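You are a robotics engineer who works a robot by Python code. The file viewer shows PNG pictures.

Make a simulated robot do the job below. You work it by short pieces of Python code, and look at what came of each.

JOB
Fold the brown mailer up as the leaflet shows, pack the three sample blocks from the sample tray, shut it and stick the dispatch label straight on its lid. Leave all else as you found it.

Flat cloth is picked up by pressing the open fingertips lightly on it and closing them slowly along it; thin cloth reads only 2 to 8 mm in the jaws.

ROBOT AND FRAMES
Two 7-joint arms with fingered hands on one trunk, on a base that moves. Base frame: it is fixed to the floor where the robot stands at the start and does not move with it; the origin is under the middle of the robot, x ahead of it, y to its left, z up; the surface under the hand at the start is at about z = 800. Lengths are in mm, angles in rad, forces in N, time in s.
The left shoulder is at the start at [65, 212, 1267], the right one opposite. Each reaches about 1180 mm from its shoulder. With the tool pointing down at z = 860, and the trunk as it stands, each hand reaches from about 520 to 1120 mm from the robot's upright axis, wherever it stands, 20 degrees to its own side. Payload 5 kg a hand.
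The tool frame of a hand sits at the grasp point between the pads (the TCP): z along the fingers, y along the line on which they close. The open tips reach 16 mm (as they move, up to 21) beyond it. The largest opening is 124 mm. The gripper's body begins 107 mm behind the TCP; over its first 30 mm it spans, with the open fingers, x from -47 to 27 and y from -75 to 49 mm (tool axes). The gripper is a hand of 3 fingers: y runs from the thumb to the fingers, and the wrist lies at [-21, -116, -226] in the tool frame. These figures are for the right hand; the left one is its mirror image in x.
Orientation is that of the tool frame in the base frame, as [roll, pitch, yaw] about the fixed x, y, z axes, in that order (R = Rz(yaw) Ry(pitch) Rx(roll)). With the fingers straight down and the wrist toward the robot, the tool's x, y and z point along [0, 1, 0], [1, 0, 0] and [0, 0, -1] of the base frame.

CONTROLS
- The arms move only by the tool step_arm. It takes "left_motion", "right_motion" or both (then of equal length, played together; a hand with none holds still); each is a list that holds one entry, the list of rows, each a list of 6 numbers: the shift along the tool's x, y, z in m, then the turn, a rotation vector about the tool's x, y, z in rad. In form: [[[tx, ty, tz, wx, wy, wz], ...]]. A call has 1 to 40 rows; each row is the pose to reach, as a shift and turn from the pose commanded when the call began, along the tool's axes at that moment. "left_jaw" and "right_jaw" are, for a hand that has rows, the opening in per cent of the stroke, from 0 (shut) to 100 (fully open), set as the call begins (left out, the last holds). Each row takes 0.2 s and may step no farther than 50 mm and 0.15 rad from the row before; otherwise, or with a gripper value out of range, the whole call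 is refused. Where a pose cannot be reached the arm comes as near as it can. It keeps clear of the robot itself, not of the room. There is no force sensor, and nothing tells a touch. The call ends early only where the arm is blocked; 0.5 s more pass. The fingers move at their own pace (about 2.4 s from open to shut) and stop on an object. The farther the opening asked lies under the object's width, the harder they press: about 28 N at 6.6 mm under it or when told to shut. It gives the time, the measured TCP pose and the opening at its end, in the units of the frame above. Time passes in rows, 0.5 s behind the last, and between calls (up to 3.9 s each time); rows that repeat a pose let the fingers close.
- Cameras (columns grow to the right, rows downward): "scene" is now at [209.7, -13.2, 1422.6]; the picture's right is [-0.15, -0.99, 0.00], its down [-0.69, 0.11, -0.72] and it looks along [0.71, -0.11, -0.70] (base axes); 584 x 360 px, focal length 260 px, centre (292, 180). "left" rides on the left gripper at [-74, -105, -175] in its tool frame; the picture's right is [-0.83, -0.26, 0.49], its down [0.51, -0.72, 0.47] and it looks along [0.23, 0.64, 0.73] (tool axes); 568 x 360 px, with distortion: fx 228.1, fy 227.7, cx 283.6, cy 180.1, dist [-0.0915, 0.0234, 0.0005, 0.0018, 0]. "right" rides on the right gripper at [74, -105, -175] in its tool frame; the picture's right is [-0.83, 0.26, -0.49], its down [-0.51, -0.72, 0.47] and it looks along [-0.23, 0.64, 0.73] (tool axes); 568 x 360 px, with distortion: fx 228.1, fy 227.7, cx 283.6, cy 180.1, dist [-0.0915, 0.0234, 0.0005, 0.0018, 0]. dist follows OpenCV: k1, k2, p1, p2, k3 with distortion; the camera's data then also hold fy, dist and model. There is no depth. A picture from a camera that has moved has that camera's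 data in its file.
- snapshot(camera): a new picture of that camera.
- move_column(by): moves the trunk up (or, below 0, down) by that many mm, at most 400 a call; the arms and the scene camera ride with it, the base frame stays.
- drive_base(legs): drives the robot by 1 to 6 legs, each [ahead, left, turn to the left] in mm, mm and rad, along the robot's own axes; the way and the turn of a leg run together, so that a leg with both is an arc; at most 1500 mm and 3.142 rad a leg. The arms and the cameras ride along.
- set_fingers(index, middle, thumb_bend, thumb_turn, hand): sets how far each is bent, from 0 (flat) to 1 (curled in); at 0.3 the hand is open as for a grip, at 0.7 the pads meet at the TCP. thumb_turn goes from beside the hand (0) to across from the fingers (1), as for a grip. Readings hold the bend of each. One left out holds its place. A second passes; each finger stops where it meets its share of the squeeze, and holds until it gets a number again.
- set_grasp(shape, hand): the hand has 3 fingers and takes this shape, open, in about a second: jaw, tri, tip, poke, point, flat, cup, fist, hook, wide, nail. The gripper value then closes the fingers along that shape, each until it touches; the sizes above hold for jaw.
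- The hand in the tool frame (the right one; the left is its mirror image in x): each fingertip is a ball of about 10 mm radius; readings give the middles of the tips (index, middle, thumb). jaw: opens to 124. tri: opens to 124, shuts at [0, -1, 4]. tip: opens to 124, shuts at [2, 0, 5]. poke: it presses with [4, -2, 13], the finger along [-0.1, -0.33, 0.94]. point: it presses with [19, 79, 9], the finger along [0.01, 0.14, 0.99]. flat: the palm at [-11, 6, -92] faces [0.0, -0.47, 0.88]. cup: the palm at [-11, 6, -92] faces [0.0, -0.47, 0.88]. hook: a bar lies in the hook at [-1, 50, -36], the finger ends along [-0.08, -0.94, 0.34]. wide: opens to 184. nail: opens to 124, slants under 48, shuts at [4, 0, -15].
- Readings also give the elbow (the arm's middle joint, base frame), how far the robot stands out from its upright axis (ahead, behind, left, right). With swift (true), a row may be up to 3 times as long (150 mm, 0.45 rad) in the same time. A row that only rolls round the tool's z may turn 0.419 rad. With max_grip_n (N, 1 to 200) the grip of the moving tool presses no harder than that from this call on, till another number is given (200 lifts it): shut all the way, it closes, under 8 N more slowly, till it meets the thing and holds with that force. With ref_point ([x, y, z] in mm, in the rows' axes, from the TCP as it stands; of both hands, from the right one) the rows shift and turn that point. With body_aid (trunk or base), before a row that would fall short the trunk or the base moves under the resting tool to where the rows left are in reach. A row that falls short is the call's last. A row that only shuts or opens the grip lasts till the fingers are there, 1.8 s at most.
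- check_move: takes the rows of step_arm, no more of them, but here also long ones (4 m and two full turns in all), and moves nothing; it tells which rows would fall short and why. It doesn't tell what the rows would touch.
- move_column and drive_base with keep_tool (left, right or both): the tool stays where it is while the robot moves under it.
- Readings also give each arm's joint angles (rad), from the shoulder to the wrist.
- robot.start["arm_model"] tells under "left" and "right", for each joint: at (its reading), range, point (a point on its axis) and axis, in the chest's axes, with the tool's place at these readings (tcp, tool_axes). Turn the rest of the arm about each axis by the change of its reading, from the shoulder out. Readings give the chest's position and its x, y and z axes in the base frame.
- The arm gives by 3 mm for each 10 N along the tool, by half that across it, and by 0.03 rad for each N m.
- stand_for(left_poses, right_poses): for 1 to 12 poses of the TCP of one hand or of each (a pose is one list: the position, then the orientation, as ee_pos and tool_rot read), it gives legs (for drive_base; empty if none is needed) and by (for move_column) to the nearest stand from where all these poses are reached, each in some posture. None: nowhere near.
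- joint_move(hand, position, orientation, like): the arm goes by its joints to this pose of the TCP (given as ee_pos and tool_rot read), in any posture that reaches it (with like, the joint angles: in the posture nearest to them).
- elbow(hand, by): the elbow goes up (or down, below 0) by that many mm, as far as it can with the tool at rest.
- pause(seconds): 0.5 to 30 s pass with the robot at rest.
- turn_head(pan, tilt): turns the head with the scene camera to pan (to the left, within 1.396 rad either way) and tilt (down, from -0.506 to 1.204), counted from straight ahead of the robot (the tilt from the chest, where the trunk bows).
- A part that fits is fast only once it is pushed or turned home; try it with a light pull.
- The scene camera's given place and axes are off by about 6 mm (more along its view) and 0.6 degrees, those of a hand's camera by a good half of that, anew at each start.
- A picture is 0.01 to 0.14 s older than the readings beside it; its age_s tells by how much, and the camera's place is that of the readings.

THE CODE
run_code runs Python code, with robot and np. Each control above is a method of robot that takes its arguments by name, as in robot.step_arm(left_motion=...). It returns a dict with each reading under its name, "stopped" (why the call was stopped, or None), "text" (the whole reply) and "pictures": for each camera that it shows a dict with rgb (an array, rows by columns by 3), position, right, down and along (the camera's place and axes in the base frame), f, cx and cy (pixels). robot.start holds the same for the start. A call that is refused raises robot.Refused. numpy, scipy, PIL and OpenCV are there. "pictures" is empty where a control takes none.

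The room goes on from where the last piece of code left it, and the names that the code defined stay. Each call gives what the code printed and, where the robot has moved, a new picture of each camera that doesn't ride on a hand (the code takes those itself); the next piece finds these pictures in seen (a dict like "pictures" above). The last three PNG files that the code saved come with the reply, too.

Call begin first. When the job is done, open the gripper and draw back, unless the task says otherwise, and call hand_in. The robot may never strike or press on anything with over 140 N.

Request:
begin()

```text
The code runs in /workdir/runs/start0.
time_s: 0.0
left_ee_pos: [719.8, 220.6, 1004.3]
left_tool_rot: [3.141, 0.0, 1.57]
left_grip_width: 123.7
left_shape: jaw
left_bend: [0.3, 0.3, 0.3, 0.97]
left_fingertips: [[-8.7, 71.3, 4.0], [15.7, 70.7, 4.4], [0.1, -72.6, 2.0]]
left_joint angles: [0.981, 0.288, -0.134, 2.049, 0.284, -1.897, 0.262]
left_elbow: [335.0, 343.3, 892.4]
right_ee_pos: [641.4, -248.2, 997.9]
right_tool_rot: [3.141, 0.0, 1.57]
right_grip_width: 123.8
right_shape: jaw
right_bend: [0.3, 0.3, 0.3, 0.97]
right_fingertips: [[9.5, 71.5, 3.9], [-15.8, 72.0, 4.3], [0.1, -71.9, 1.8]]
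right_joint angles: [0.867, 0.504, -0.152, 2.241, 0.476, -1.892, 0.44]
right_elbow: [273.5, -438.6, 899.9]
trunk travel left (down, up): [-459.0, 104.0]
robot x, y, heading: [0.1, 0.4, -0.003]
stands out: [815.0, 260.0, 419.0, 525.0]
chest position: [47.9, -0.4, 1275.5]
chest axes: [[0.9081, 0.0, -0.4188], [0.0, 1.0, 0.0], [0.4188, 0.0, 0.9081]]
head pan, tilt: [-0.154, 0.771]
at 0 s; pictures: scene
```

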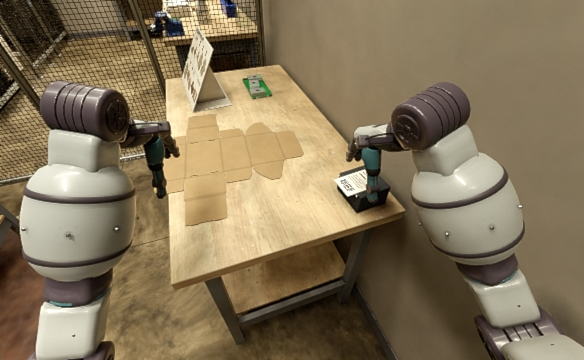

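```python
import numpy as np, json
from PIL import Image
print(robot.start.keys())
print(robot.start['text'])
print(json.dumps(robot.start['arm_model'],default=lambda o:o.tolist()))
def save(p,name,s=2):
    im=Image.fromarray(p['rgb']); im=im.resize((im.width*s,im.height*s),Image.LANCZOS); im.save(name)
for c in ['scene','left','right']:
    r=robot.snapshot(camera=c)
    p=r['pictures'][c]
    print({k:v for k,v in p.items() if k!='rgb'})
    save(p,c+'.png',3 if c=='scene' else 2)
```

```text
dict_keys(['stopped', 'text', 'time_s', 'left_ee_pos', 'left_tool_rot', 'left_grip_width', 'left_shape', 'left_bend', 'left_fingertips', 'left_joint angles', 'left_elbow', 'right_ee_pos', 'right_tool_rot', 'right_grip_width', 'right_shape', 'right_bend', 'right_fingertips', 'right_joint angles', 'right_elbow', 'trunk travel left (down, up)', 'robot x, y, heading', 'stands out', 'chest position', 'chest axes', 'head pan, tilt', 'pictures', 'arm_model'])
time_s: 0.0
left_ee_pos: [719.8, 220.6, 1004.3]
left_tool_rot: [3.141, 0.0, 1.57]
left_grip_width: 123.7
left_shape: jaw
left_bend: [0.3, 0.3, 0.3, 0.97]
left_fingertips: [[-8.7, 71.3, 4.0], [15.7, 70.7, 4.4], [0.1, -72.6, 2.0]]
left_joint angles: [0.981, 0.288, -0.134, 2.049, 0.284, -1.897, 0.262]
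left_elbow: [335.0, 343.3, 892.4]
right_ee_pos: [641.4, -248.2, 997.9]
right_tool_rot: [3.141, 0.0, 1.57]
right_grip_width: 123.8
right_shape: jaw
right_bend: [0.3, 0.3, 0.3, 0.97]
right_fingertips: [[9.5, 71.5, 3.9], [-15.8, 72.0, 4.3], [0.1, -71.9, 1.8]]
right_joint angles: [0.867, 0.504, -0.152, 2.241, 0.476, -1.892, 0.44]
right_elbow: [273.5, -438.6, 899.9]
trunk travel left (down, up): [-459.0, 104.0]
robot x, y, heading: [0.1, 0.4, -0.003]
stands out: [815.0, 260.0, 419.0, 525.0]
chest position: [47.9, -0.4, 1275.5]
chest axes: [[0.9081, 0.0, -0.4188], [0.0, 1.0, 0.0], [0.4188, 0.0, 0.9081]]
head pan, tilt: [-0.154, 0.771]
{"left": {"at": [0.98, 0.28728, -0.13526, 2.04902, 0.28484, -1.89647, 0.26197], "range": [[-1.15192, 2.96706], [-0.40143, 2.56563], [-2.56563, 2.56563], [0.03491, 2.51327], [-2.86234, 2.86234], [-2.00713, 2.00713], [-3.00197, 3.00197]], "point": [[20.0, 127.9, 0.0], [20.0, 211.7, 0.0], [134.3, 252.4, -76.7], [422.0, 342.7, -226.8], [478.4, 314.9, -95.2], [523.9, 241.3, 192.3], [572.4, 241.3, 166.3]], "axis": [[0.0, -1.0, 0.0], [0.557, 0.0, 0.8305], [-0.7965, -0.2834, 0.5342], [0.1581, -0.9502, -0.2684], [-0.1516, 0.2452, -0.9575], [-0.1225, -0.9659, -0.228], [-0.8808, -0.0001, 0.4735]], "slides": [false, false, false, false, false, false, false], "tcp": [723.5, 219.9, 36.0], "tool_axes": [[-0.0002, 1.0, -0.0001], [0.9082, 0.0002, 0.4185], [0.4185, -0.0001, -0.9082]]}, "right": {"at": [0.86725, 0.50405, -0.15115, 2.24118, 0.47682, -1.89124, 0.4393], "range": [[-1.15192, 2.96706], [-0.40143, 2.56563], [-2.56563, 2.56563], [0.03491, 2.51327], [-2.86234, 2.86234], [-2.00713, 2.00713], [-3.00197, 3.00197]], "point": [[20.0, -128.0, 0.0], [20.0, -211.7, 0.0], [115.8, -281.1, -81.3], [364.4, -438.1, -245.6], [417.0, -391.7, -117.8], [456.0, -270.6, 154.2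], [504.4, -270.6, 128.2]], "axis": [[0.0, -1.0, 0.0], [-0.6469, 0.0, -0.7626], [0.6677, -0.483, -0.5664], [-0.2667, -0.8656, 0.4237], [0.1298, 0.4034, 0.9058], [0.2013, -0.9052, 0.3743], [0.8806, -0.0002, -0.4739]], "slides": [false, false, false, false, false, false, false], "tcp": [655.5, -249.3, -2.2], "tool_axes": [[0.0003, 1.0, 0.0002], [0.9084, -0.0004, 0.4181], [0.4181, 0.0001, -0.9084]]}}
{'position': array([ 209.7,  -13.2, 1422.6]), 'right': array([-0.1527, -0.9883,  0.    ]), 'down': array([-0.6887,  0.1064, -0.7172]), 'along': array([ 0.7088, -0.1095, -0.6969]), 'f': 259.9, 'cx': 292.0, 'cy': 180.0, 'age_s': 0.015}
{'position': array([ 614.7,  145.7, 1179. ]), 'right': array([-0.2618, -0.8298, -0.493 ]), 'down': array([-0.7217,  0.5073, -0.4708]), 'along': array([ 0.6407,  0.2325, -0.7317]), 'f': 228.1, 'cx': 283.6, 'cy': 180.1, 'fy': 227.7, 'dist': array([-0.0915,  0.0234,  0.0005,  0.0018,  0.    ]), 'model': 'radial', 'age_s': 0.021}
{'position': array([ 538.1, -175.5, 1172.6]), 'right': array([ 0.2609, -0.8311,  0.4912]), 'down': array([-0.7222, -0.5056, -0.4719]), 'along': array([ 0.6406, -0.2317, -0.7322]), 'f': 228.1, 'cx': 283.6, 'cy': 180.1, 'fy': 227.7, 'dist': array([-0.0915,  0.0234,  0.0005,  0.0018,  0.    ]), 'model': 'radial', 'age_s': 0.036}
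at 0 s; pictures: scene.png, left.png, right.png
```

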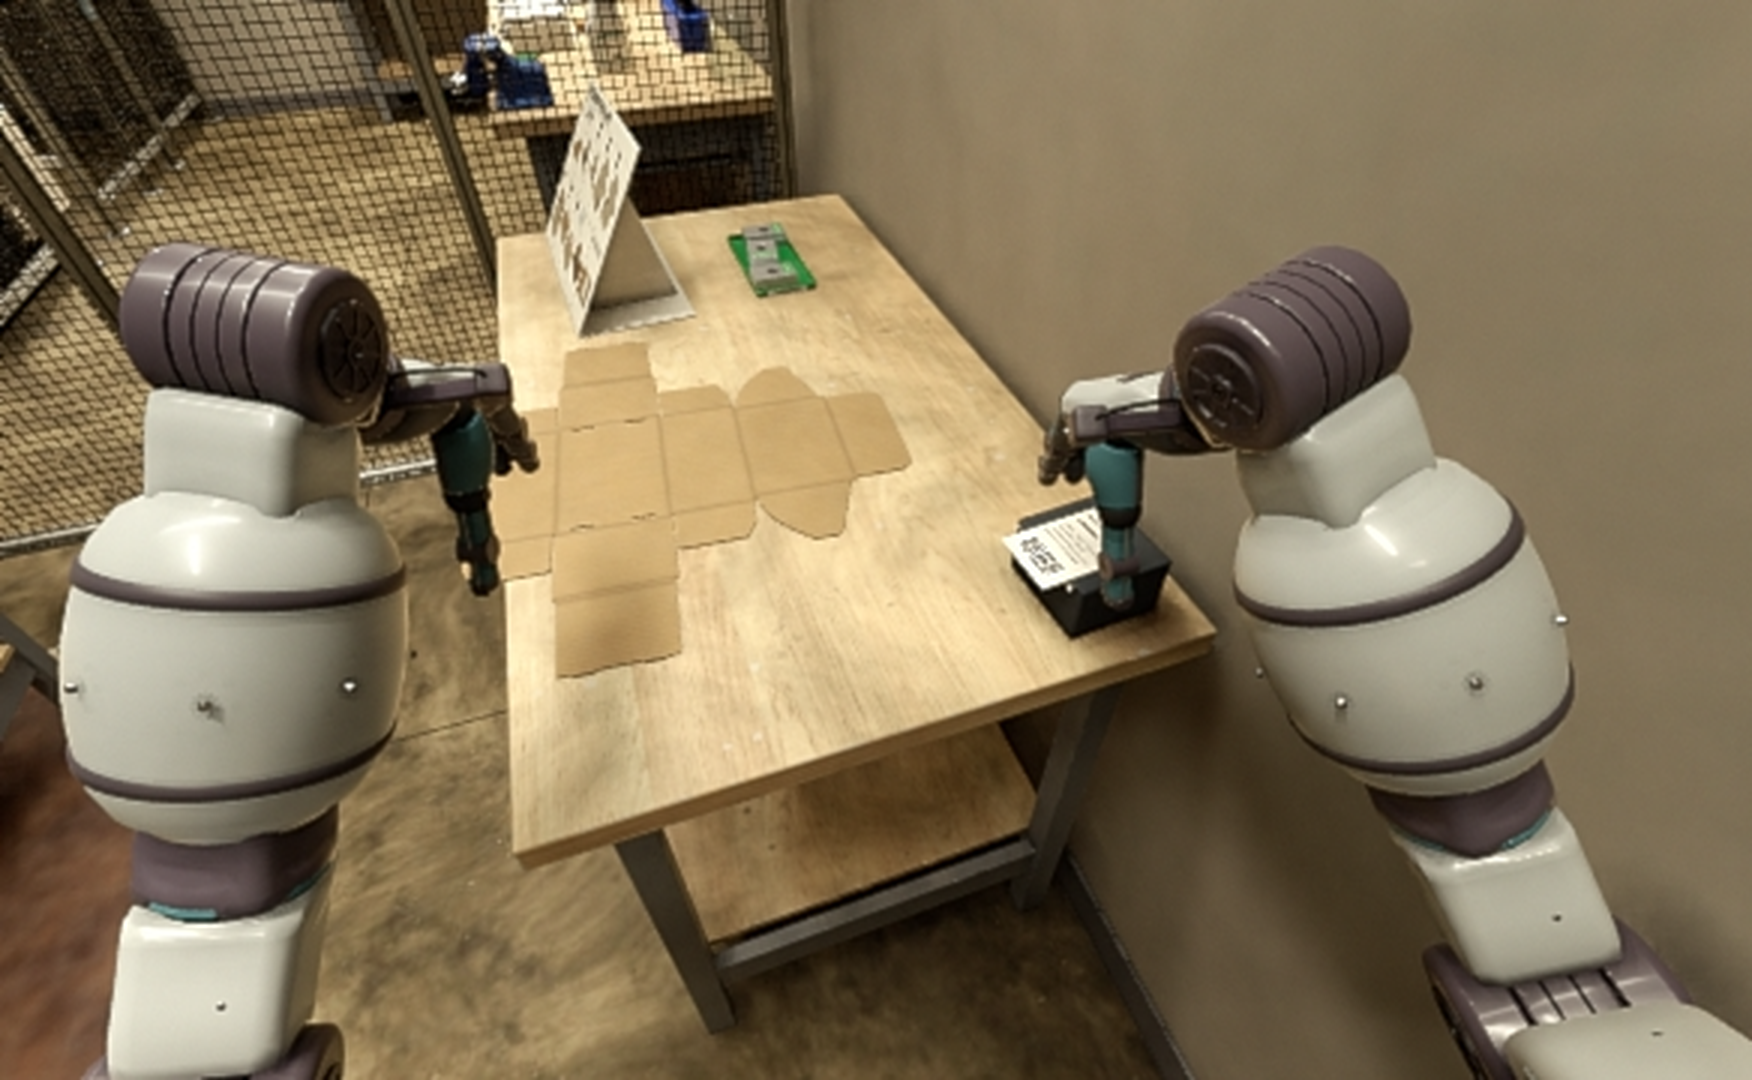

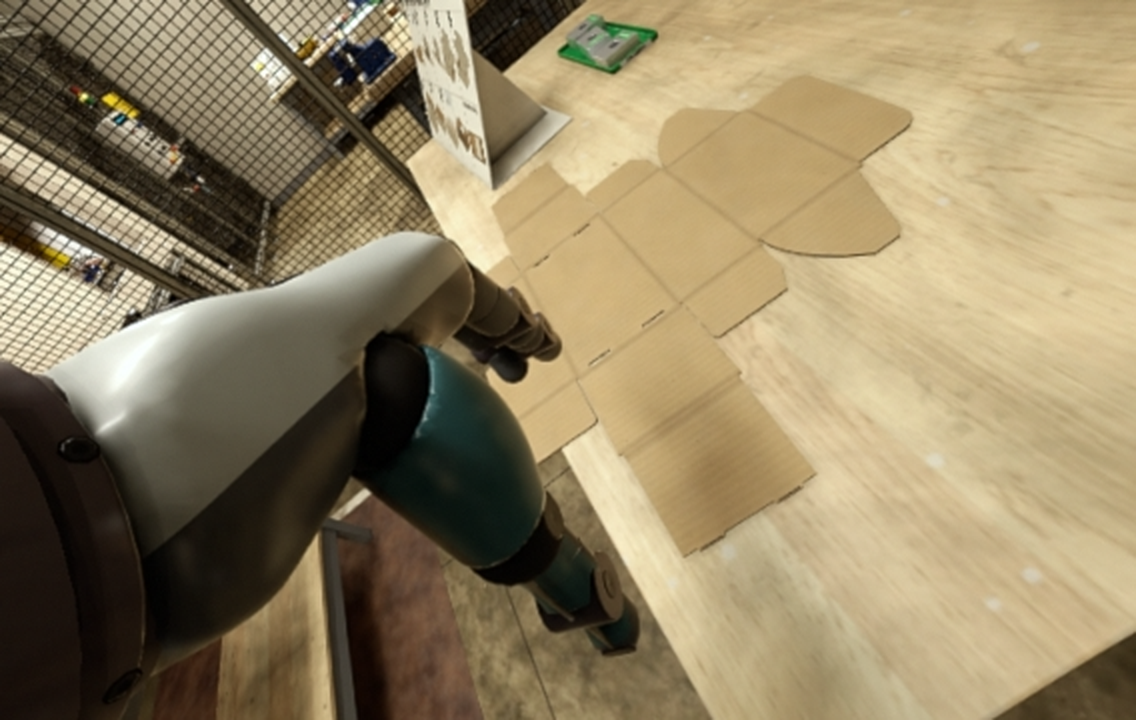

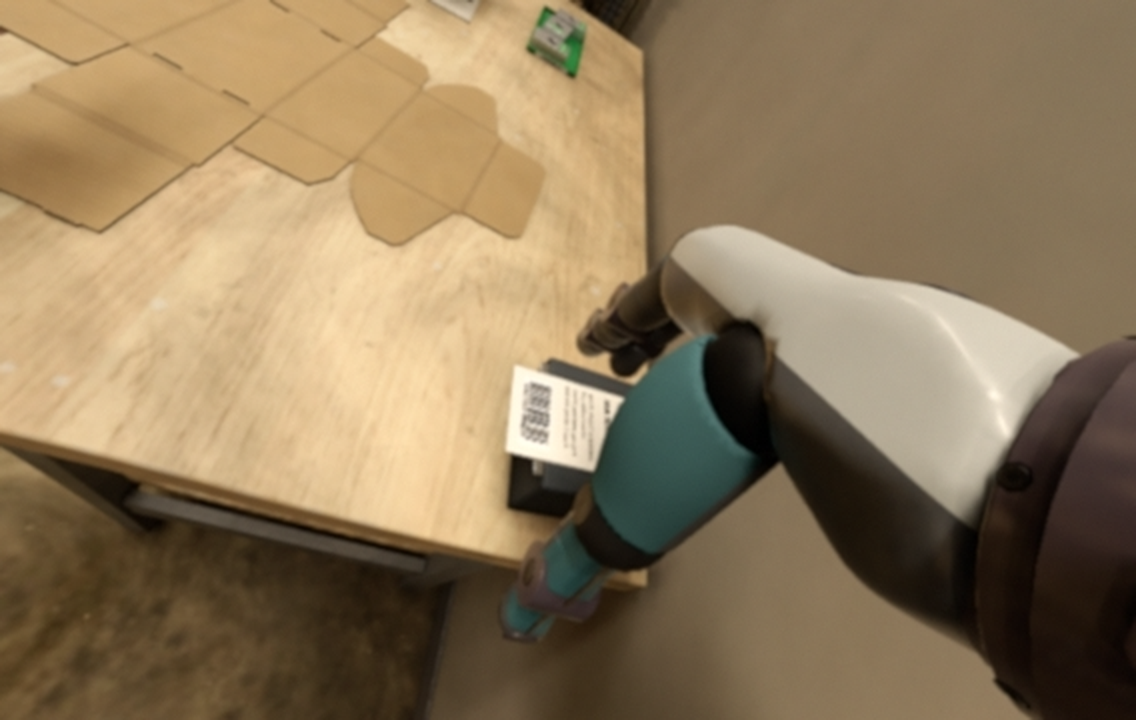

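```python
import cv2
from scipy.spatial.transform import Rotation as Rot
np.set_printoptions(precision=1,suppress=True,linewidth=150)
def K(p): return np.array([[p['f'],0,p['cx']],[0,p.get('fy',p['f']),p['cy']],[0,0,1.]])
def camR(p):
    M=np.array([p['right'],p['down'],p['along']]).T
    u,_,vt=np.linalg.svd(M); return u@vt
def ray(p,u,v):
    d=np.array(p.get('dist',np.zeros(5)),float)
    x=cv2.undistortPointsIter(np.array([[[u,v]]],float),K(p),d,None,None,(3,50,1e-9))[0,0]
    w=camR(p)@np.array([x[0],x[1],1]); return w/np.linalg.norm(w)
def onz(p,u,v,z=800,s=1):
    if s!=1: u=(u+.5)/s-.5; v=(v+.5)/s-.5
    w=ray(p,u,v); o=np.array(p['position']); return o+w*(z-o[2])/w[2]
def proj(p,P):
    P=np.atleast_2d(np.array(P,float)); q=(P-p['position'])@camR(p)
    d=np.array(p.get('dist',np.zeros(5)),float)
    return cv2.projectPoints(q,np.zeros(3),np.zeros(3),K(p),d)[0][:,0]
def snap(c): return robot.snapshot(camera=c)['pictures'][c]
S0=snap('scene');L0=snap('left');R0=snap('right')
for n,uv in dict(nl=(517,855),nr=(1215,632),fl=(497,240),fr=(838,195)).items(): print(n,onz(S0,*uv,s=3))
for n,uv in dict(b1=(556,533),b2=(668,516),b3=(660,416),b4=(560,431),lidend=(910,465),tray=(770,265),leaf=(583,335),leaf2=(693,316)).items(): print(n,onz(S0,*uv,s=3))
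ims=[]
for pan,tilt in [(1.3,0.6),(0.6,0.5),(0.9,1.0)]:
    r=robot.turn_head(pan=pan,tilt=tilt)
    p=snap('scene'); ims.append(p); save(p,f'h{len(ims)}.png',2)
    print(p['position'],p['along'])
```

```text
nl [526.7 232.9 800. ]
nr [ 658.1 -432.3  800. ]
fl [1764.8  477.6  800. ]
fr [1890.4 -189.6  800. ]
b1 [912.8 254.3 800. ]
b2 [922.8 127.2 800. ]
b3 [1131.7  145.7  800. ]
b4 [1116.9  276.6  800. ]
lidend [ 973.8 -173.8  800. ]
tray [1577.9  -29.4  800. ]
leaf [1373.3  275.2  800. ]
leaf2 [1408.8  105.   800. ]
[ 149.5   89.7 1437.8] [ 0.2  0.8 -0.6]
[ 203.7   54.5 1447.5] [ 0.7  0.5 -0.5]
[ 169.7   56.9 1404.2] [ 0.3  0.4 -0.8]
at 5 s; pictures: scene, h1.png, h2.png, h3.png
```

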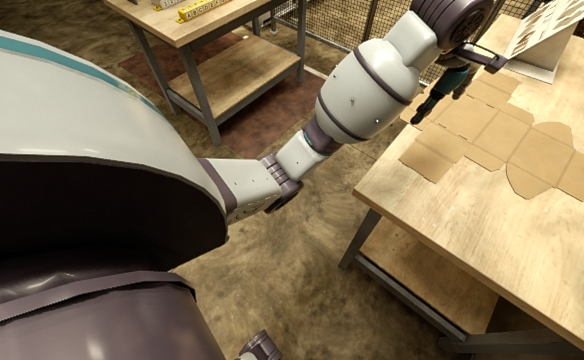

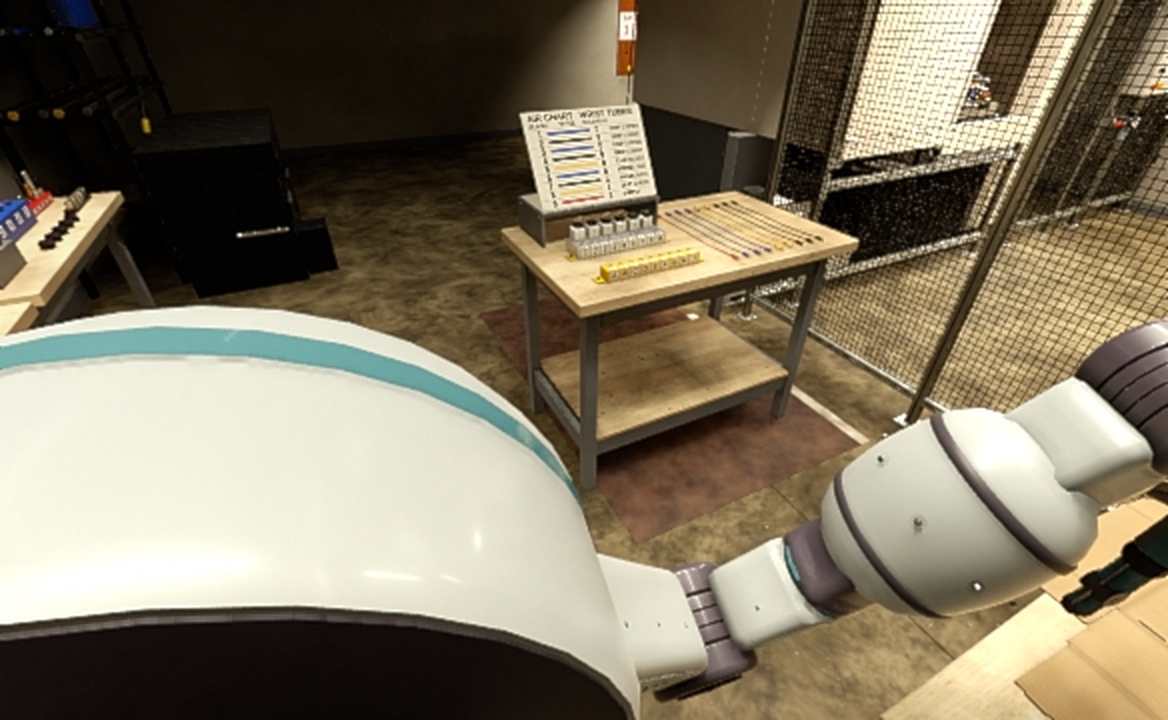

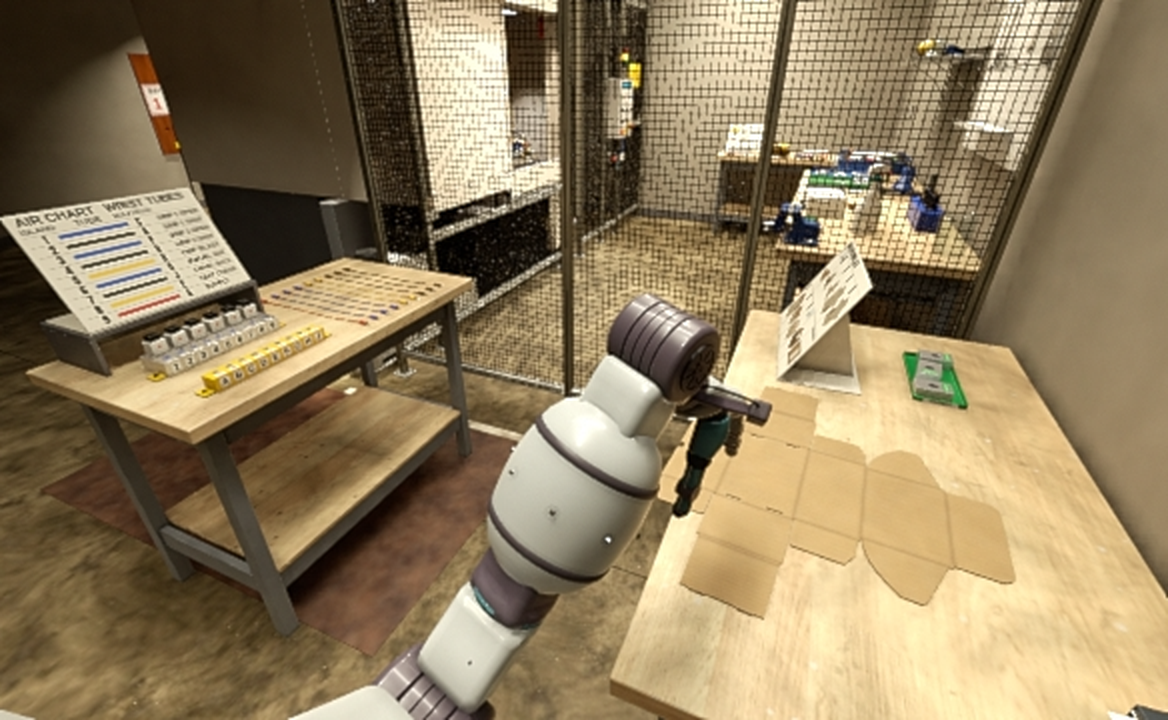

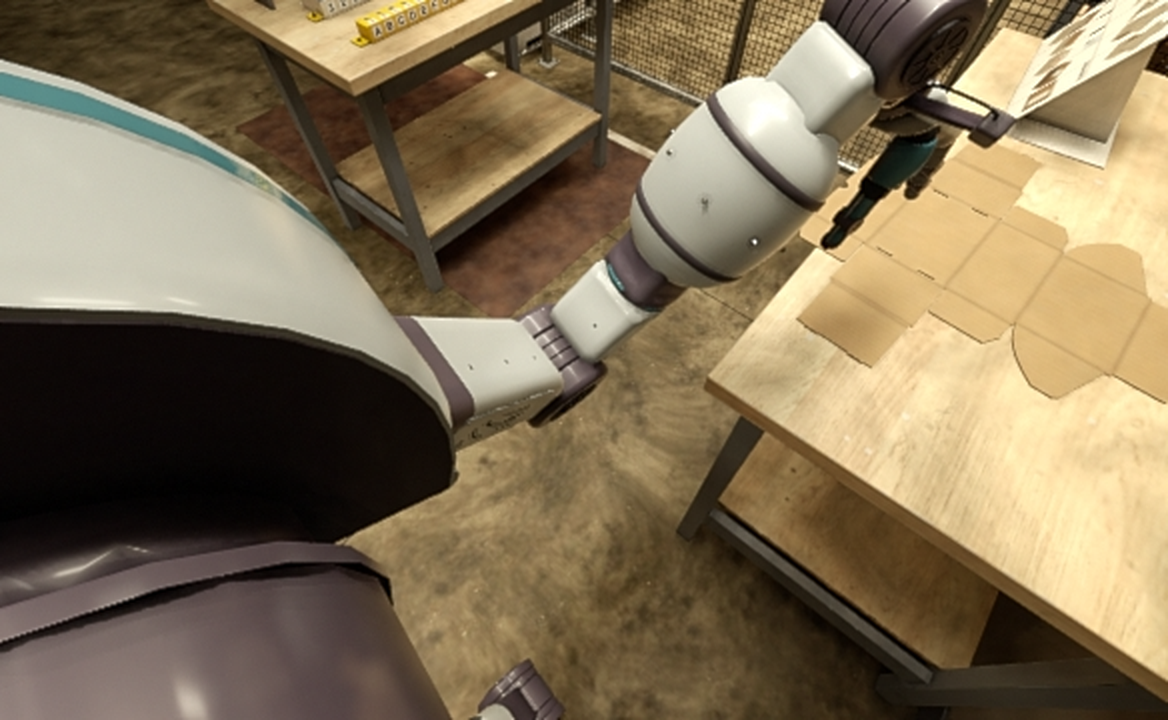

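```python
h1,h2,h3=ims
for n,uv in dict(leg1=(590,488),leg2=(780,417),leg3=(535,412),fencepost=(905,428),fence2=(745,318)).items(): print(n,onz(h1,*uv,z=0,s=2))
for n,uv in dict(leg1=(285,632),leg2=(463,455),fencepost=(570,400),f2=(410,373)).items(): print(n,onz(h2,*uv,z=0,s=2))
for n,uv in dict(leg1=(435,288),leg2=(598,163),myleg=(686,535)).items(): print(n,onz(h3,*uv,z=0,s=2))
for z in (750,800,850):
  print(z,[onz(h1,*uv,z=z,s=2) for uv in [(582,308),(857,240),(502,232)]],[onz(h2,*uv,z=z,s=2) for uv in [(190,432),(472,280)]])
print([onz(h2,*uv,s=2) for uv in [(611,680),(750,310),(1008,346)]],[onz(h3,*uv,s=2) for uv in [(707,378),(1003,29)]])
```

```text
leg1 [ 513.5 1320.4    0. ]
leg2 [1393.8 1479.6    0. ]
leg3 [ 404.4 1789.5    0. ]
fencepost [1849.5 1280.8    0. ]
fence2 [1682.2 2269.     0. ]
leg1 [ 498.4 1337.3    0. ]
leg2 [1381.1 1507.7    0. ]
fencepost [2002.  1381.3    0. ]
f2 [1720.2 2277.7    0. ]
leg1 [ 504.6 1325.8    0. ]
leg2 [1391.2 1503.9    0. ]
myleg [598.4 165.9   0. ]
750 [array([ 480.6, 1301.5,  750. ]), array([1547.3, 1520.1,  750. ]), array([ 351.4, 1934.8,  750. ])] [array([ 481.8, 1317.6,  750. ]), array([1550.6, 1515.6,  750. ])]
800 [array([ 456.5, 1213.4,  800. ]), array([1445.7, 1416.1,  800. ]), array([ 336.8, 1800.6,  800. ])] [array([ 461.9, 1227.1,  800. ]), array([1454.1, 1410.8,  800. ])]
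850 [array([ 432.4, 1125.3,  850. ]), array([1344.1, 1312.1,  850. ]), array([ 322.1, 1666.5,  850. ])] [array([ 441.9, 1136.5,  850. ]), array([1357.5, 1306.1,  850. ])]
[array([527.9, 238.1, 800. ]), array([1754.4,  485.1,  800. ]), array([1908.9, -182.3,  800. ])] [array([522.3, 235. , 800. ]), array([1745.4,  472.1,  800. ])]
at 5 s; pictures: none, as the robot has not moved
```

```python
r=robot.move_column(by=60); 
r=robot.drive_base(legs=[[0,680,0],[0,0,-1.372]])
print(r['text'])
r=robot.turn_head(pan=0.9,tilt=0.7)
```

```text
time_s: 16.0
left_ee_pos: [367.8, 27.3, 1065.6]
left_tool_rot: [3.141, 0.001, 0.217]
left_grip_width: 123.7
left_shape: jaw
left_bend: [0.3, 0.3, 0.3, 0.97]
left_fingertips: [[-8.7, 71.3, 4.0], [16.1, 71.4, 5.3], [0.1, -72.6, 2.0]]
left_joint angles: [0.86, 0.309, -0.169, 1.976, 0.302, -1.836, 0.279]
left_elbow: [409.3, 447.6, 969.7]
right_ee_pos: [-108.9, 2.6, 1059.4]
right_tool_rot: [3.139, 0.001, 0.219]
right_grip_width: 123.6
right_shape: jaw
right_bend: [0.3, 0.3, 0.3, 0.97]
right_fingertips: [[9.5, 71.5, 3.9], [-15.8, 72.0, 4.3], [0.1, -71.9, 1.8]]
right_joint angles: [0.752, 0.531, -0.199, 2.173, 0.487, -1.829, 0.456]
right_elbow: [-384.4, 338.0, 978.0]
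trunk travel left (down, up): [-519.0, 44.0]
robot x, y, heading: [-3.0, 686.4, -1.352]
stands out: [815.0, 260.0, 430.0, 536.0]
chest position: [2.7, 662.3, 1340.8]
chest axes: [[0.2063, -0.9371, -0.2816], [0.9766, 0.2151, -0.0003], [0.0609, -0.275, 0.9595]]
head pan, tilt: [0.901, 1.002]
at 17 s; pictures: scene
```

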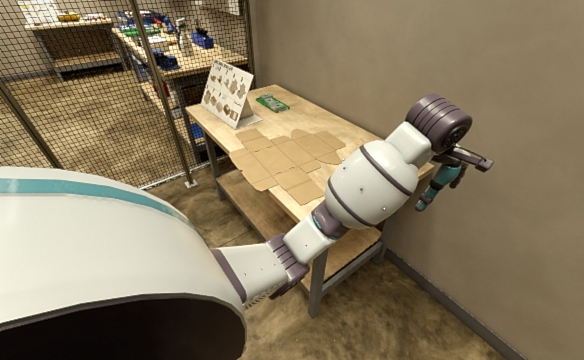

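```python
r=robot.drive_base(legs=[[-30,850,-0.02]])
print(r['text'])
r=robot.turn_head(pan=0.0,tilt=0.55)
p=snap('scene');save(p,'a.png',3)
p=snap('left');save(p,'b.png',2)
```

```text
time_s: 25.1
left_ee_pos: [1183.6, 225.3, 1065.4]
left_tool_rot: [3.14, 0.001, 0.198]
left_grip_width: 123.7
left_shape: jaw
left_bend: [0.3, 0.3, 0.3, 0.97]
left_fingertips: [[-8.7, 71.3, 4.0], [16.1, 71.4, 5.3], [0.1, -72.6, 2.0]]
left_joint angles: [0.86, 0.309, -0.169, 1.976, 0.302, -1.836, 0.279]
left_elbow: [1235.1, 646.2, 969.3]
right_ee_pos: [707.9, 209.6, 1058.3]
right_tool_rot: [3.14, -0.001, 0.2]
right_grip_width: 123.6
right_shape: jaw
right_bend: [0.3, 0.3, 0.3, 0.97]
right_fingertips: [[9.5, 71.5, 3.9], [-15.8, 72.0, 4.3], [0.1, -71.9, 1.8]]
right_joint angles: [0.752, 0.531, -0.199, 2.173, 0.487, -1.829, 0.456]
right_elbow: [438.2, 547.4, 981.0]
trunk travel left (down, up): [-519.0, 44.0]
robot x, y, heading: [823.8, 888.4, -1.37]
stands out: [815.0, 260.0, 429.0, 536.0]
chest position: [830.1, 868.0, 1340.0]
chest axes: [[0.1896, -0.9407, -0.2815], [0.9803, 0.1974, 0.0004], [0.0552, -0.276, 0.9596]]
head pan, tilt: [0.901, 0.702]
at 27 s; pictures: scene, a.png, b.png
```

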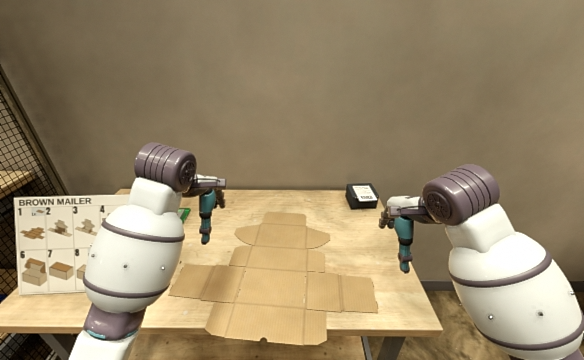

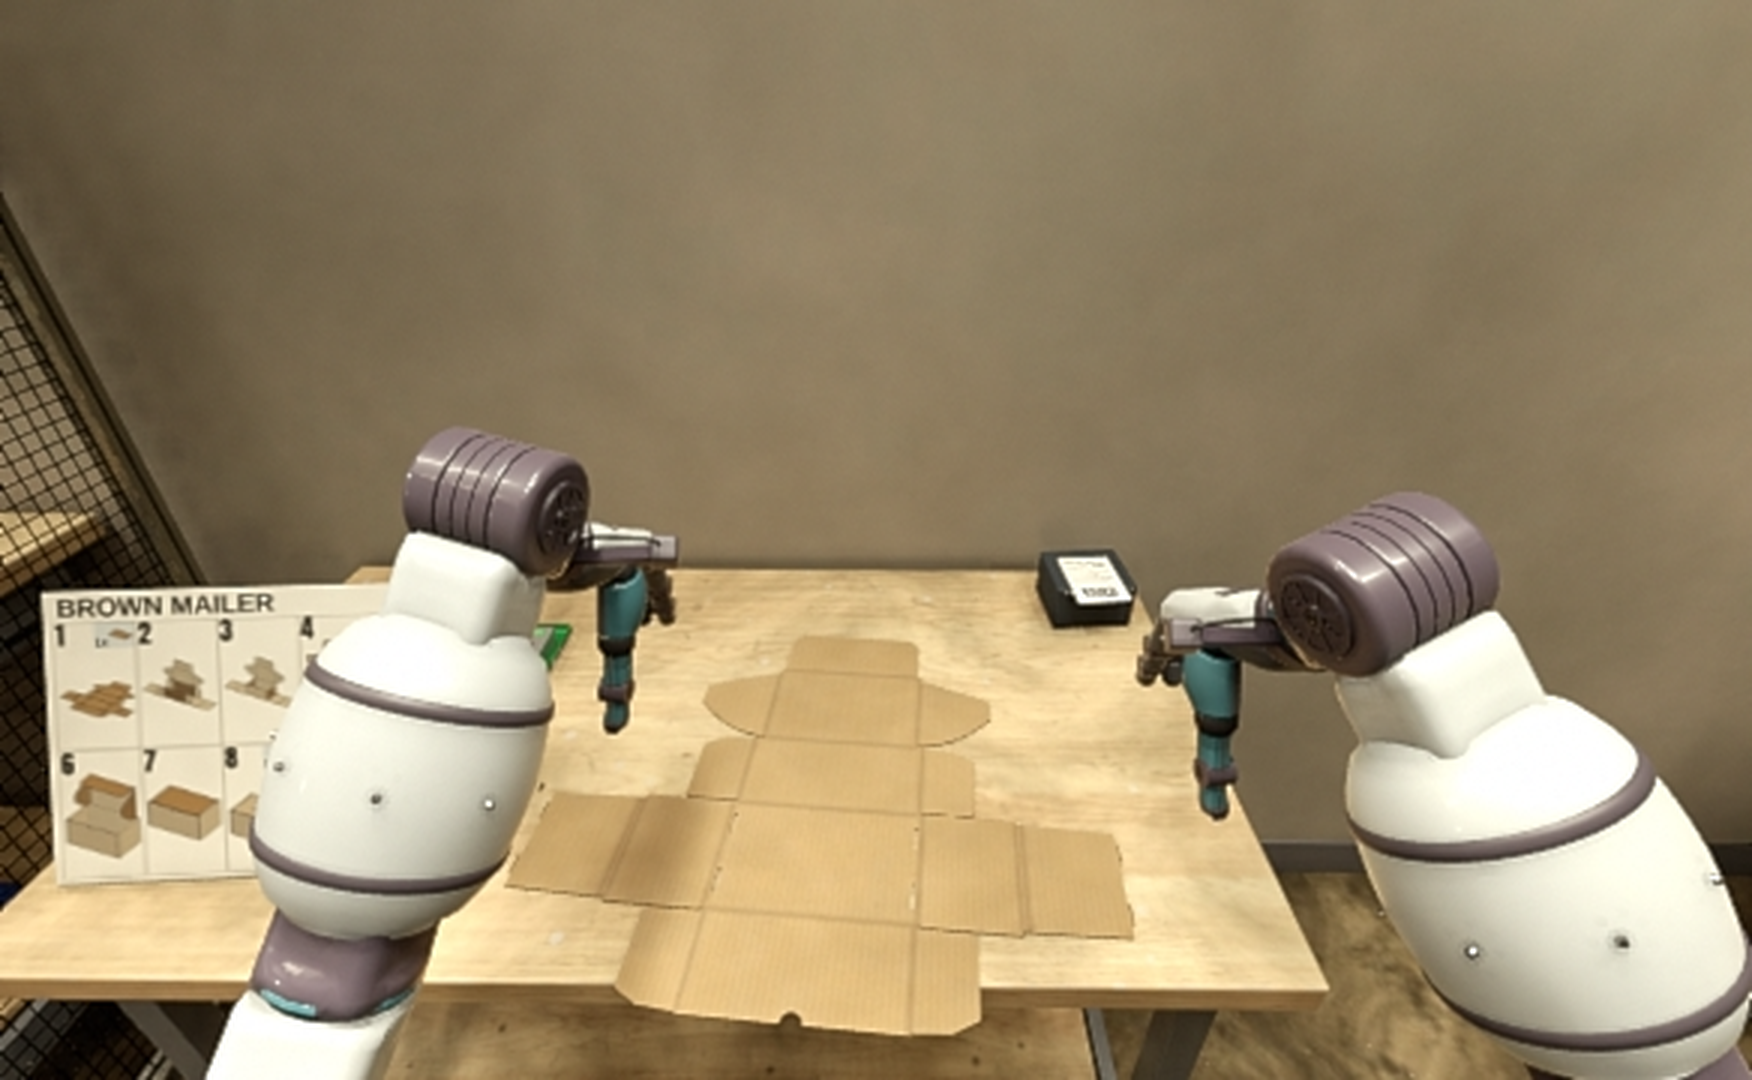

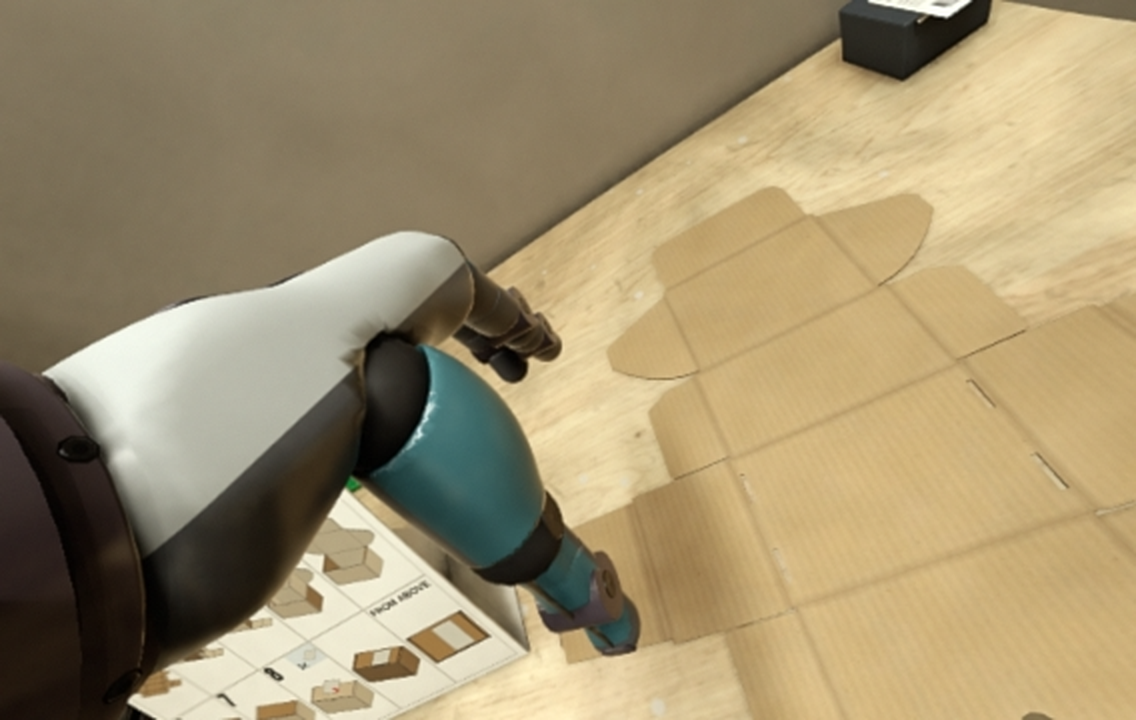

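```python
S1=snap('scene')
e=[onz(S1,*uv,s=3) for uv in [(1,978),(1325,989),(1120,571),(360,568)]]
print(e)
HD=np.arctan2(*( (e[0]-e[1])[[1,0]]))-np.pi/2
print(HD)
HD=-1.375
RW=Rot.from_euler('z',HD).as_matrix()
OW=np.array([1010.,331.,800.])
def toW(P): return (np.array(P,float)-OW)@RW
def toB(P): return np.array(P,float)@RW.T+OW
print([toW(x) for x in e])
def onW(p,u,v,z=0,s=1): return toW(onz(p,u,v,z+800,s))
def projW(p,P): return proj(p,toB(P))
for n,uv in dict(bFL=(703,908),bFR=(918,925),bBR=(920,815),bBL=(738,800),leafL=(58,884),disp=(1052,627),disp2=(1130,624)).items(): print(n,onW(S1,*uv,s=3))
ST={}
CMD={}
def upd(r,sync=()):
    global ST
    ST=r
    for h in sync: CMD[h]=meas(h)
    if r.get('stopped'): print('STOPPED:',r['stopped'])
    return r
def meas(h):
    return toW(ST[h+'_ee_pos']), RW.T@Rot.from_euler('xyz',ST[h+'_tool_rot']).as_matrix()
upd(robot.pause(seconds=0.5),['left','right'])
print(CMD, toW([*ST['robot x, y, heading'][:2],800]))
print(toW([1373,275,800]),toW([1409,105,800]),toW([1578,-29,800]))
```

```text
[array([1733.2,  479.8,  800. ]), array([540. , 247.5, 800. ]), array([ 680.9, -424.6,  800. ]), array([1925.7, -180.8,  800. ])]
-1.3784974866103532
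[array([ -5.2, 738.4,   0. ]), array([  -9.5, -477.2,    0. ]), array([ 677.1, -469.8,    0. ]), array([680.2, 798.6,   0. ])]
bFL [ 67.7 104.9  -0. ]
bFR [  50.7 -109.     0. ]
bBR [ 181.7 -116.5    0. ]
bBL [201.7  91.    0. ]
leafL [ 91.2 772.8   0. ]
disp [ 525.3 -328.6    0. ]
disp2 [ 533.2 -447.3    0. ]
{'left': (array([137.1, 149.7, 265.1]), array([[-0.,  1.,  0.],
       [ 1.,  0., -0.],
       [-0.,  0., -1.]])), 'right': (array([  60.2, -318.5,  258.4]), array([[-0.,  1.,  0.],
       [ 1.,  0.,  0.],
       [ 0.,  0., -1.]]))} [-582.9  -74.     0. ]
[125.6 345.2   0. ] [299.3 347.4   0. ] [463.6 487.1   0. ]
at 27 s; pictures: scene
```

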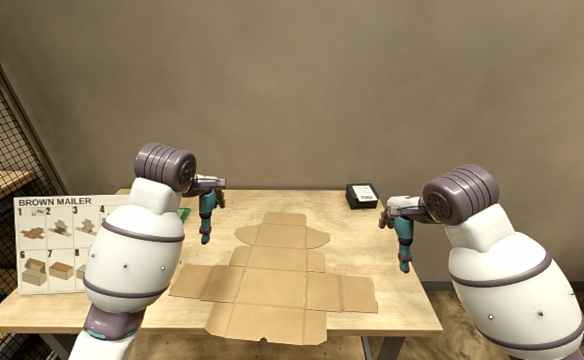

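```python
from scipy.optimize import least_squares
AM=robot.start['arm_model']
def fk_chest(h,q,full=False):
    m=AM[h]; R=np.eye(3); t=np.zeros(3); pts=[]
    for i in range(7):
        a=np.array(m['axis'][i],float); a/=np.linalg.norm(a); p=np.array(m['point'][i],float)
        pts.append(R@p+t)
        Ri=Rot.from_rotvec(a*(q[i]-m['at'][i])).as_matrix()
        t=t+R@(p-Ri@p); R=R@Ri
    T=R@np.array(m['tcp'])+t; A=R@np.array(m['tool_axes']).T
    return (T,A,np.array(pts)) if full else (T,A)
def chestW():
    return toW(ST['chest position']), RW.T@np.array(ST['chest axes']).T
def fk(h,q,ch=None,full=False):
    c,C=ch or chestW()
    T,A,pts=fk_chest(h,q,True)
    return (c+C@T,C@A,pts@C.T+c) if full else (c+C@T,C@A)
print(fk('left',ST['left_joint angles'],full=True))
def ik(h,P,R,q0=None,ch=None,w=0.5):
    lo,hi=np.array(AM[h]['range']).T
    if q0 is None: q0=np.array(ST[h+'_joint angles'])
    q0=np.clip(q0,lo+0.031,hi-0.031)
    ch=ch or chestW()
    def f(q):
        T,A=fk(h,q,ch)
        return np.r_[T-P,200*Rot.from_matrix(A@R.T).as_rotvec(),w*(q-q0)]
    s=least_squares(f,q0,bounds=(lo+0.03,hi-0.03))
    return s.x,np.linalg.norm(s.fun[:6])
RD=np.array([[0,1,0],[1,0,0],[0,0,-1.]]).T
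def Rx(a): return Rot.from_euler('x',a,degrees=True).as_matrix()
def Ry(a): return Rot.from_euler('y',a,degrees=True).as_matrix()
def Rz(a): return Rot.from_euler('z',a,degrees=True).as_matrix()
def V(*a): return np.array(a,float)
def interp(A,B,f):
    rv=Rot.from_matrix(A[1].T@B[1]).as_rotvec()
    return A[0]+(B[0]-A[0])*f, A[1]@Rot.from_rotvec(rv*f).as_matrix()
def nsteps(A,B,v,w):
    return max(1,int(np.ceil(max(np.linalg.norm(B[0]-A[0])/v,Rot.from_matrix(A[1].T@B[1]).magnitude()/w)-1e-6)))
def rowsof(h,poses):
    P0,R0=CMD[h]
    return [[list(map(float,np.r_[R0.T@(P-P0)/1000,Rot.from_matrix(R0.T@R).as_rotvec()])) for P,R in poses]]
def play(left=None,right=None,**kw):
    seq={h:s for h,s in (('left',left),('right',right)) if s}
    n=max(len(s) for s in seq.values())
    for h in seq: seq[h]=list(seq[h])+[seq[h][-1]]*(n-len(seq[h]))
    for i in range(0,n,40):
        a={h+'_motion':rowsof(h,s[i:i+40]) for h,s in seq.items()}
        r=robot.step_arm(**a,**kw); upd(r)
        for h,s in seq.items(): CMD[h]=s[i:i+40][-1]
        if r['stopped']:
            print(r['text'][:600])
            for h in seq: CMD[h]=meas(h)
            return False
    return True
def path(h,wps,v=30,w=0.1):
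    out=[];A=CMD[h]
    for B in wps:
        B=(np.array(B[0],float),A[1] if B[1] is None else B[1])
        n=nsteps(A,B,v,w); out+=[interp(A,B,(k+1)/n) for k in range(n)]; A=B
    return out
def err(h):
    P,R=meas(h); return P-CMD[h][0], np.degrees(Rot.from_matrix(R@CMD[h][1].T).as_rotvec())
def rep(h):
    e=err(h); print(h,'P',meas(h)[0],'err',e[0],e[1],'w',ST[h+'_grip_width'],'q',ST[h+'_joint angles'])
def go(h,P,R=None,v=30,w=0.1,q=False,**kw):
    ok=play(**{h:path(h,[(P,R)],v,w)},**kw)
    if not q: rep(h)
    return ok
def chk(h,wps):
    r=robot.check_move(**{h+'_motion':rowsof(h,wps)}); print(r['text'])
CAM={'left':(V(-74,-105,-175),V(-0.83,-0.26,0.49),V(0.51,-0.72,0.47),V(0.23,0.64,0.73)),'right':(V(74,-105,-175),V(-0.83,0.26,-0.49),V(-0.51,-0.72,0.47),V(-0.23,0.64,0.73))}
Rl=Rz(20)@Ry(-25)@RD
Pc=V(-110,420,260)
Pl=Pc-Rl@CAM['left'][0]
print(Pl, Rl@CAM['left'][3], ik('left',Pl,Rl))
chk('left',[(Pl,Rl)])
```

```text
(array([136.7, 149.3, 264.7]), array([[-0.,  1.,  0.],
       [ 1.,  0.,  0.],
       [ 0.,  0., -1.]]), array([[-543.6,   55.2,  535.1],
       [-543.9,  139. ,  535.1],
       [-469.7,  182.9,  420.3],
       [-265.9,  279.7,  170.2],
       [-154.4,  250. ,  259.4],
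       [  20.5,  170.3,  490. ],
       [  53.8,  170.4,  446.2]]))
[ 23.6 547.4 145.8] [ 0.8  0.5 -0.4] (array([ 0.3,  0.4,  0.6,  2. ,  0.4, -1. , -0.1]), np.float64(0.0023391369576819016))
every row is in reach
left fingertips at the last pose, as now bent (base frame): [[1579.0, 353.0, 972.0], [1600.0, 366.0, 971.0], [1519.0, 469.0, 913.0]]
at 27 s; pictures: scene
```

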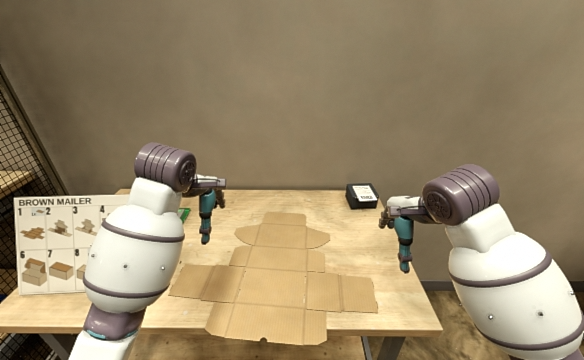

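```python
upd(robot.set_grasp(shape='fist',hand='left'))
print(ST['left_fingertips'],ST['left_bend'])
Rl=Rz(15)@Ry(-25)@RD
Pc=V(-110,600,270)
Pl=Pc-Rl@CAM['left'][0]; print(Pl)
play(left=path('left',[(V(-20,200,265),RD),(V(-20,600,230),Rl),(Pl,Rl)]))
rep('left')
p=snap('left');save(p,'a.png',3)
upd(robot.turn_head(pan=0.6,tilt=0.55))
p=snap('scene');save(p,'b.png',3)
```

```text
[[-8.8, -7.6, -68.1], [14.3, -9.4, -63.1], [-25.7, 22.7, -23.2]] [0.99, 0.96, 0.87, 0.66]
[ 34.2 715.3 155.8]
left P [ 35.1 715.1 156.8] err [ 0.9 -0.1  1. ] [ 0.1  0.2 -0.2] w 0.0 q [0.216, 0.744, 0.595, 1.574, 0.913, -0.845, -0.244]
at 36 s; pictures: scene, a.png, b.png
```

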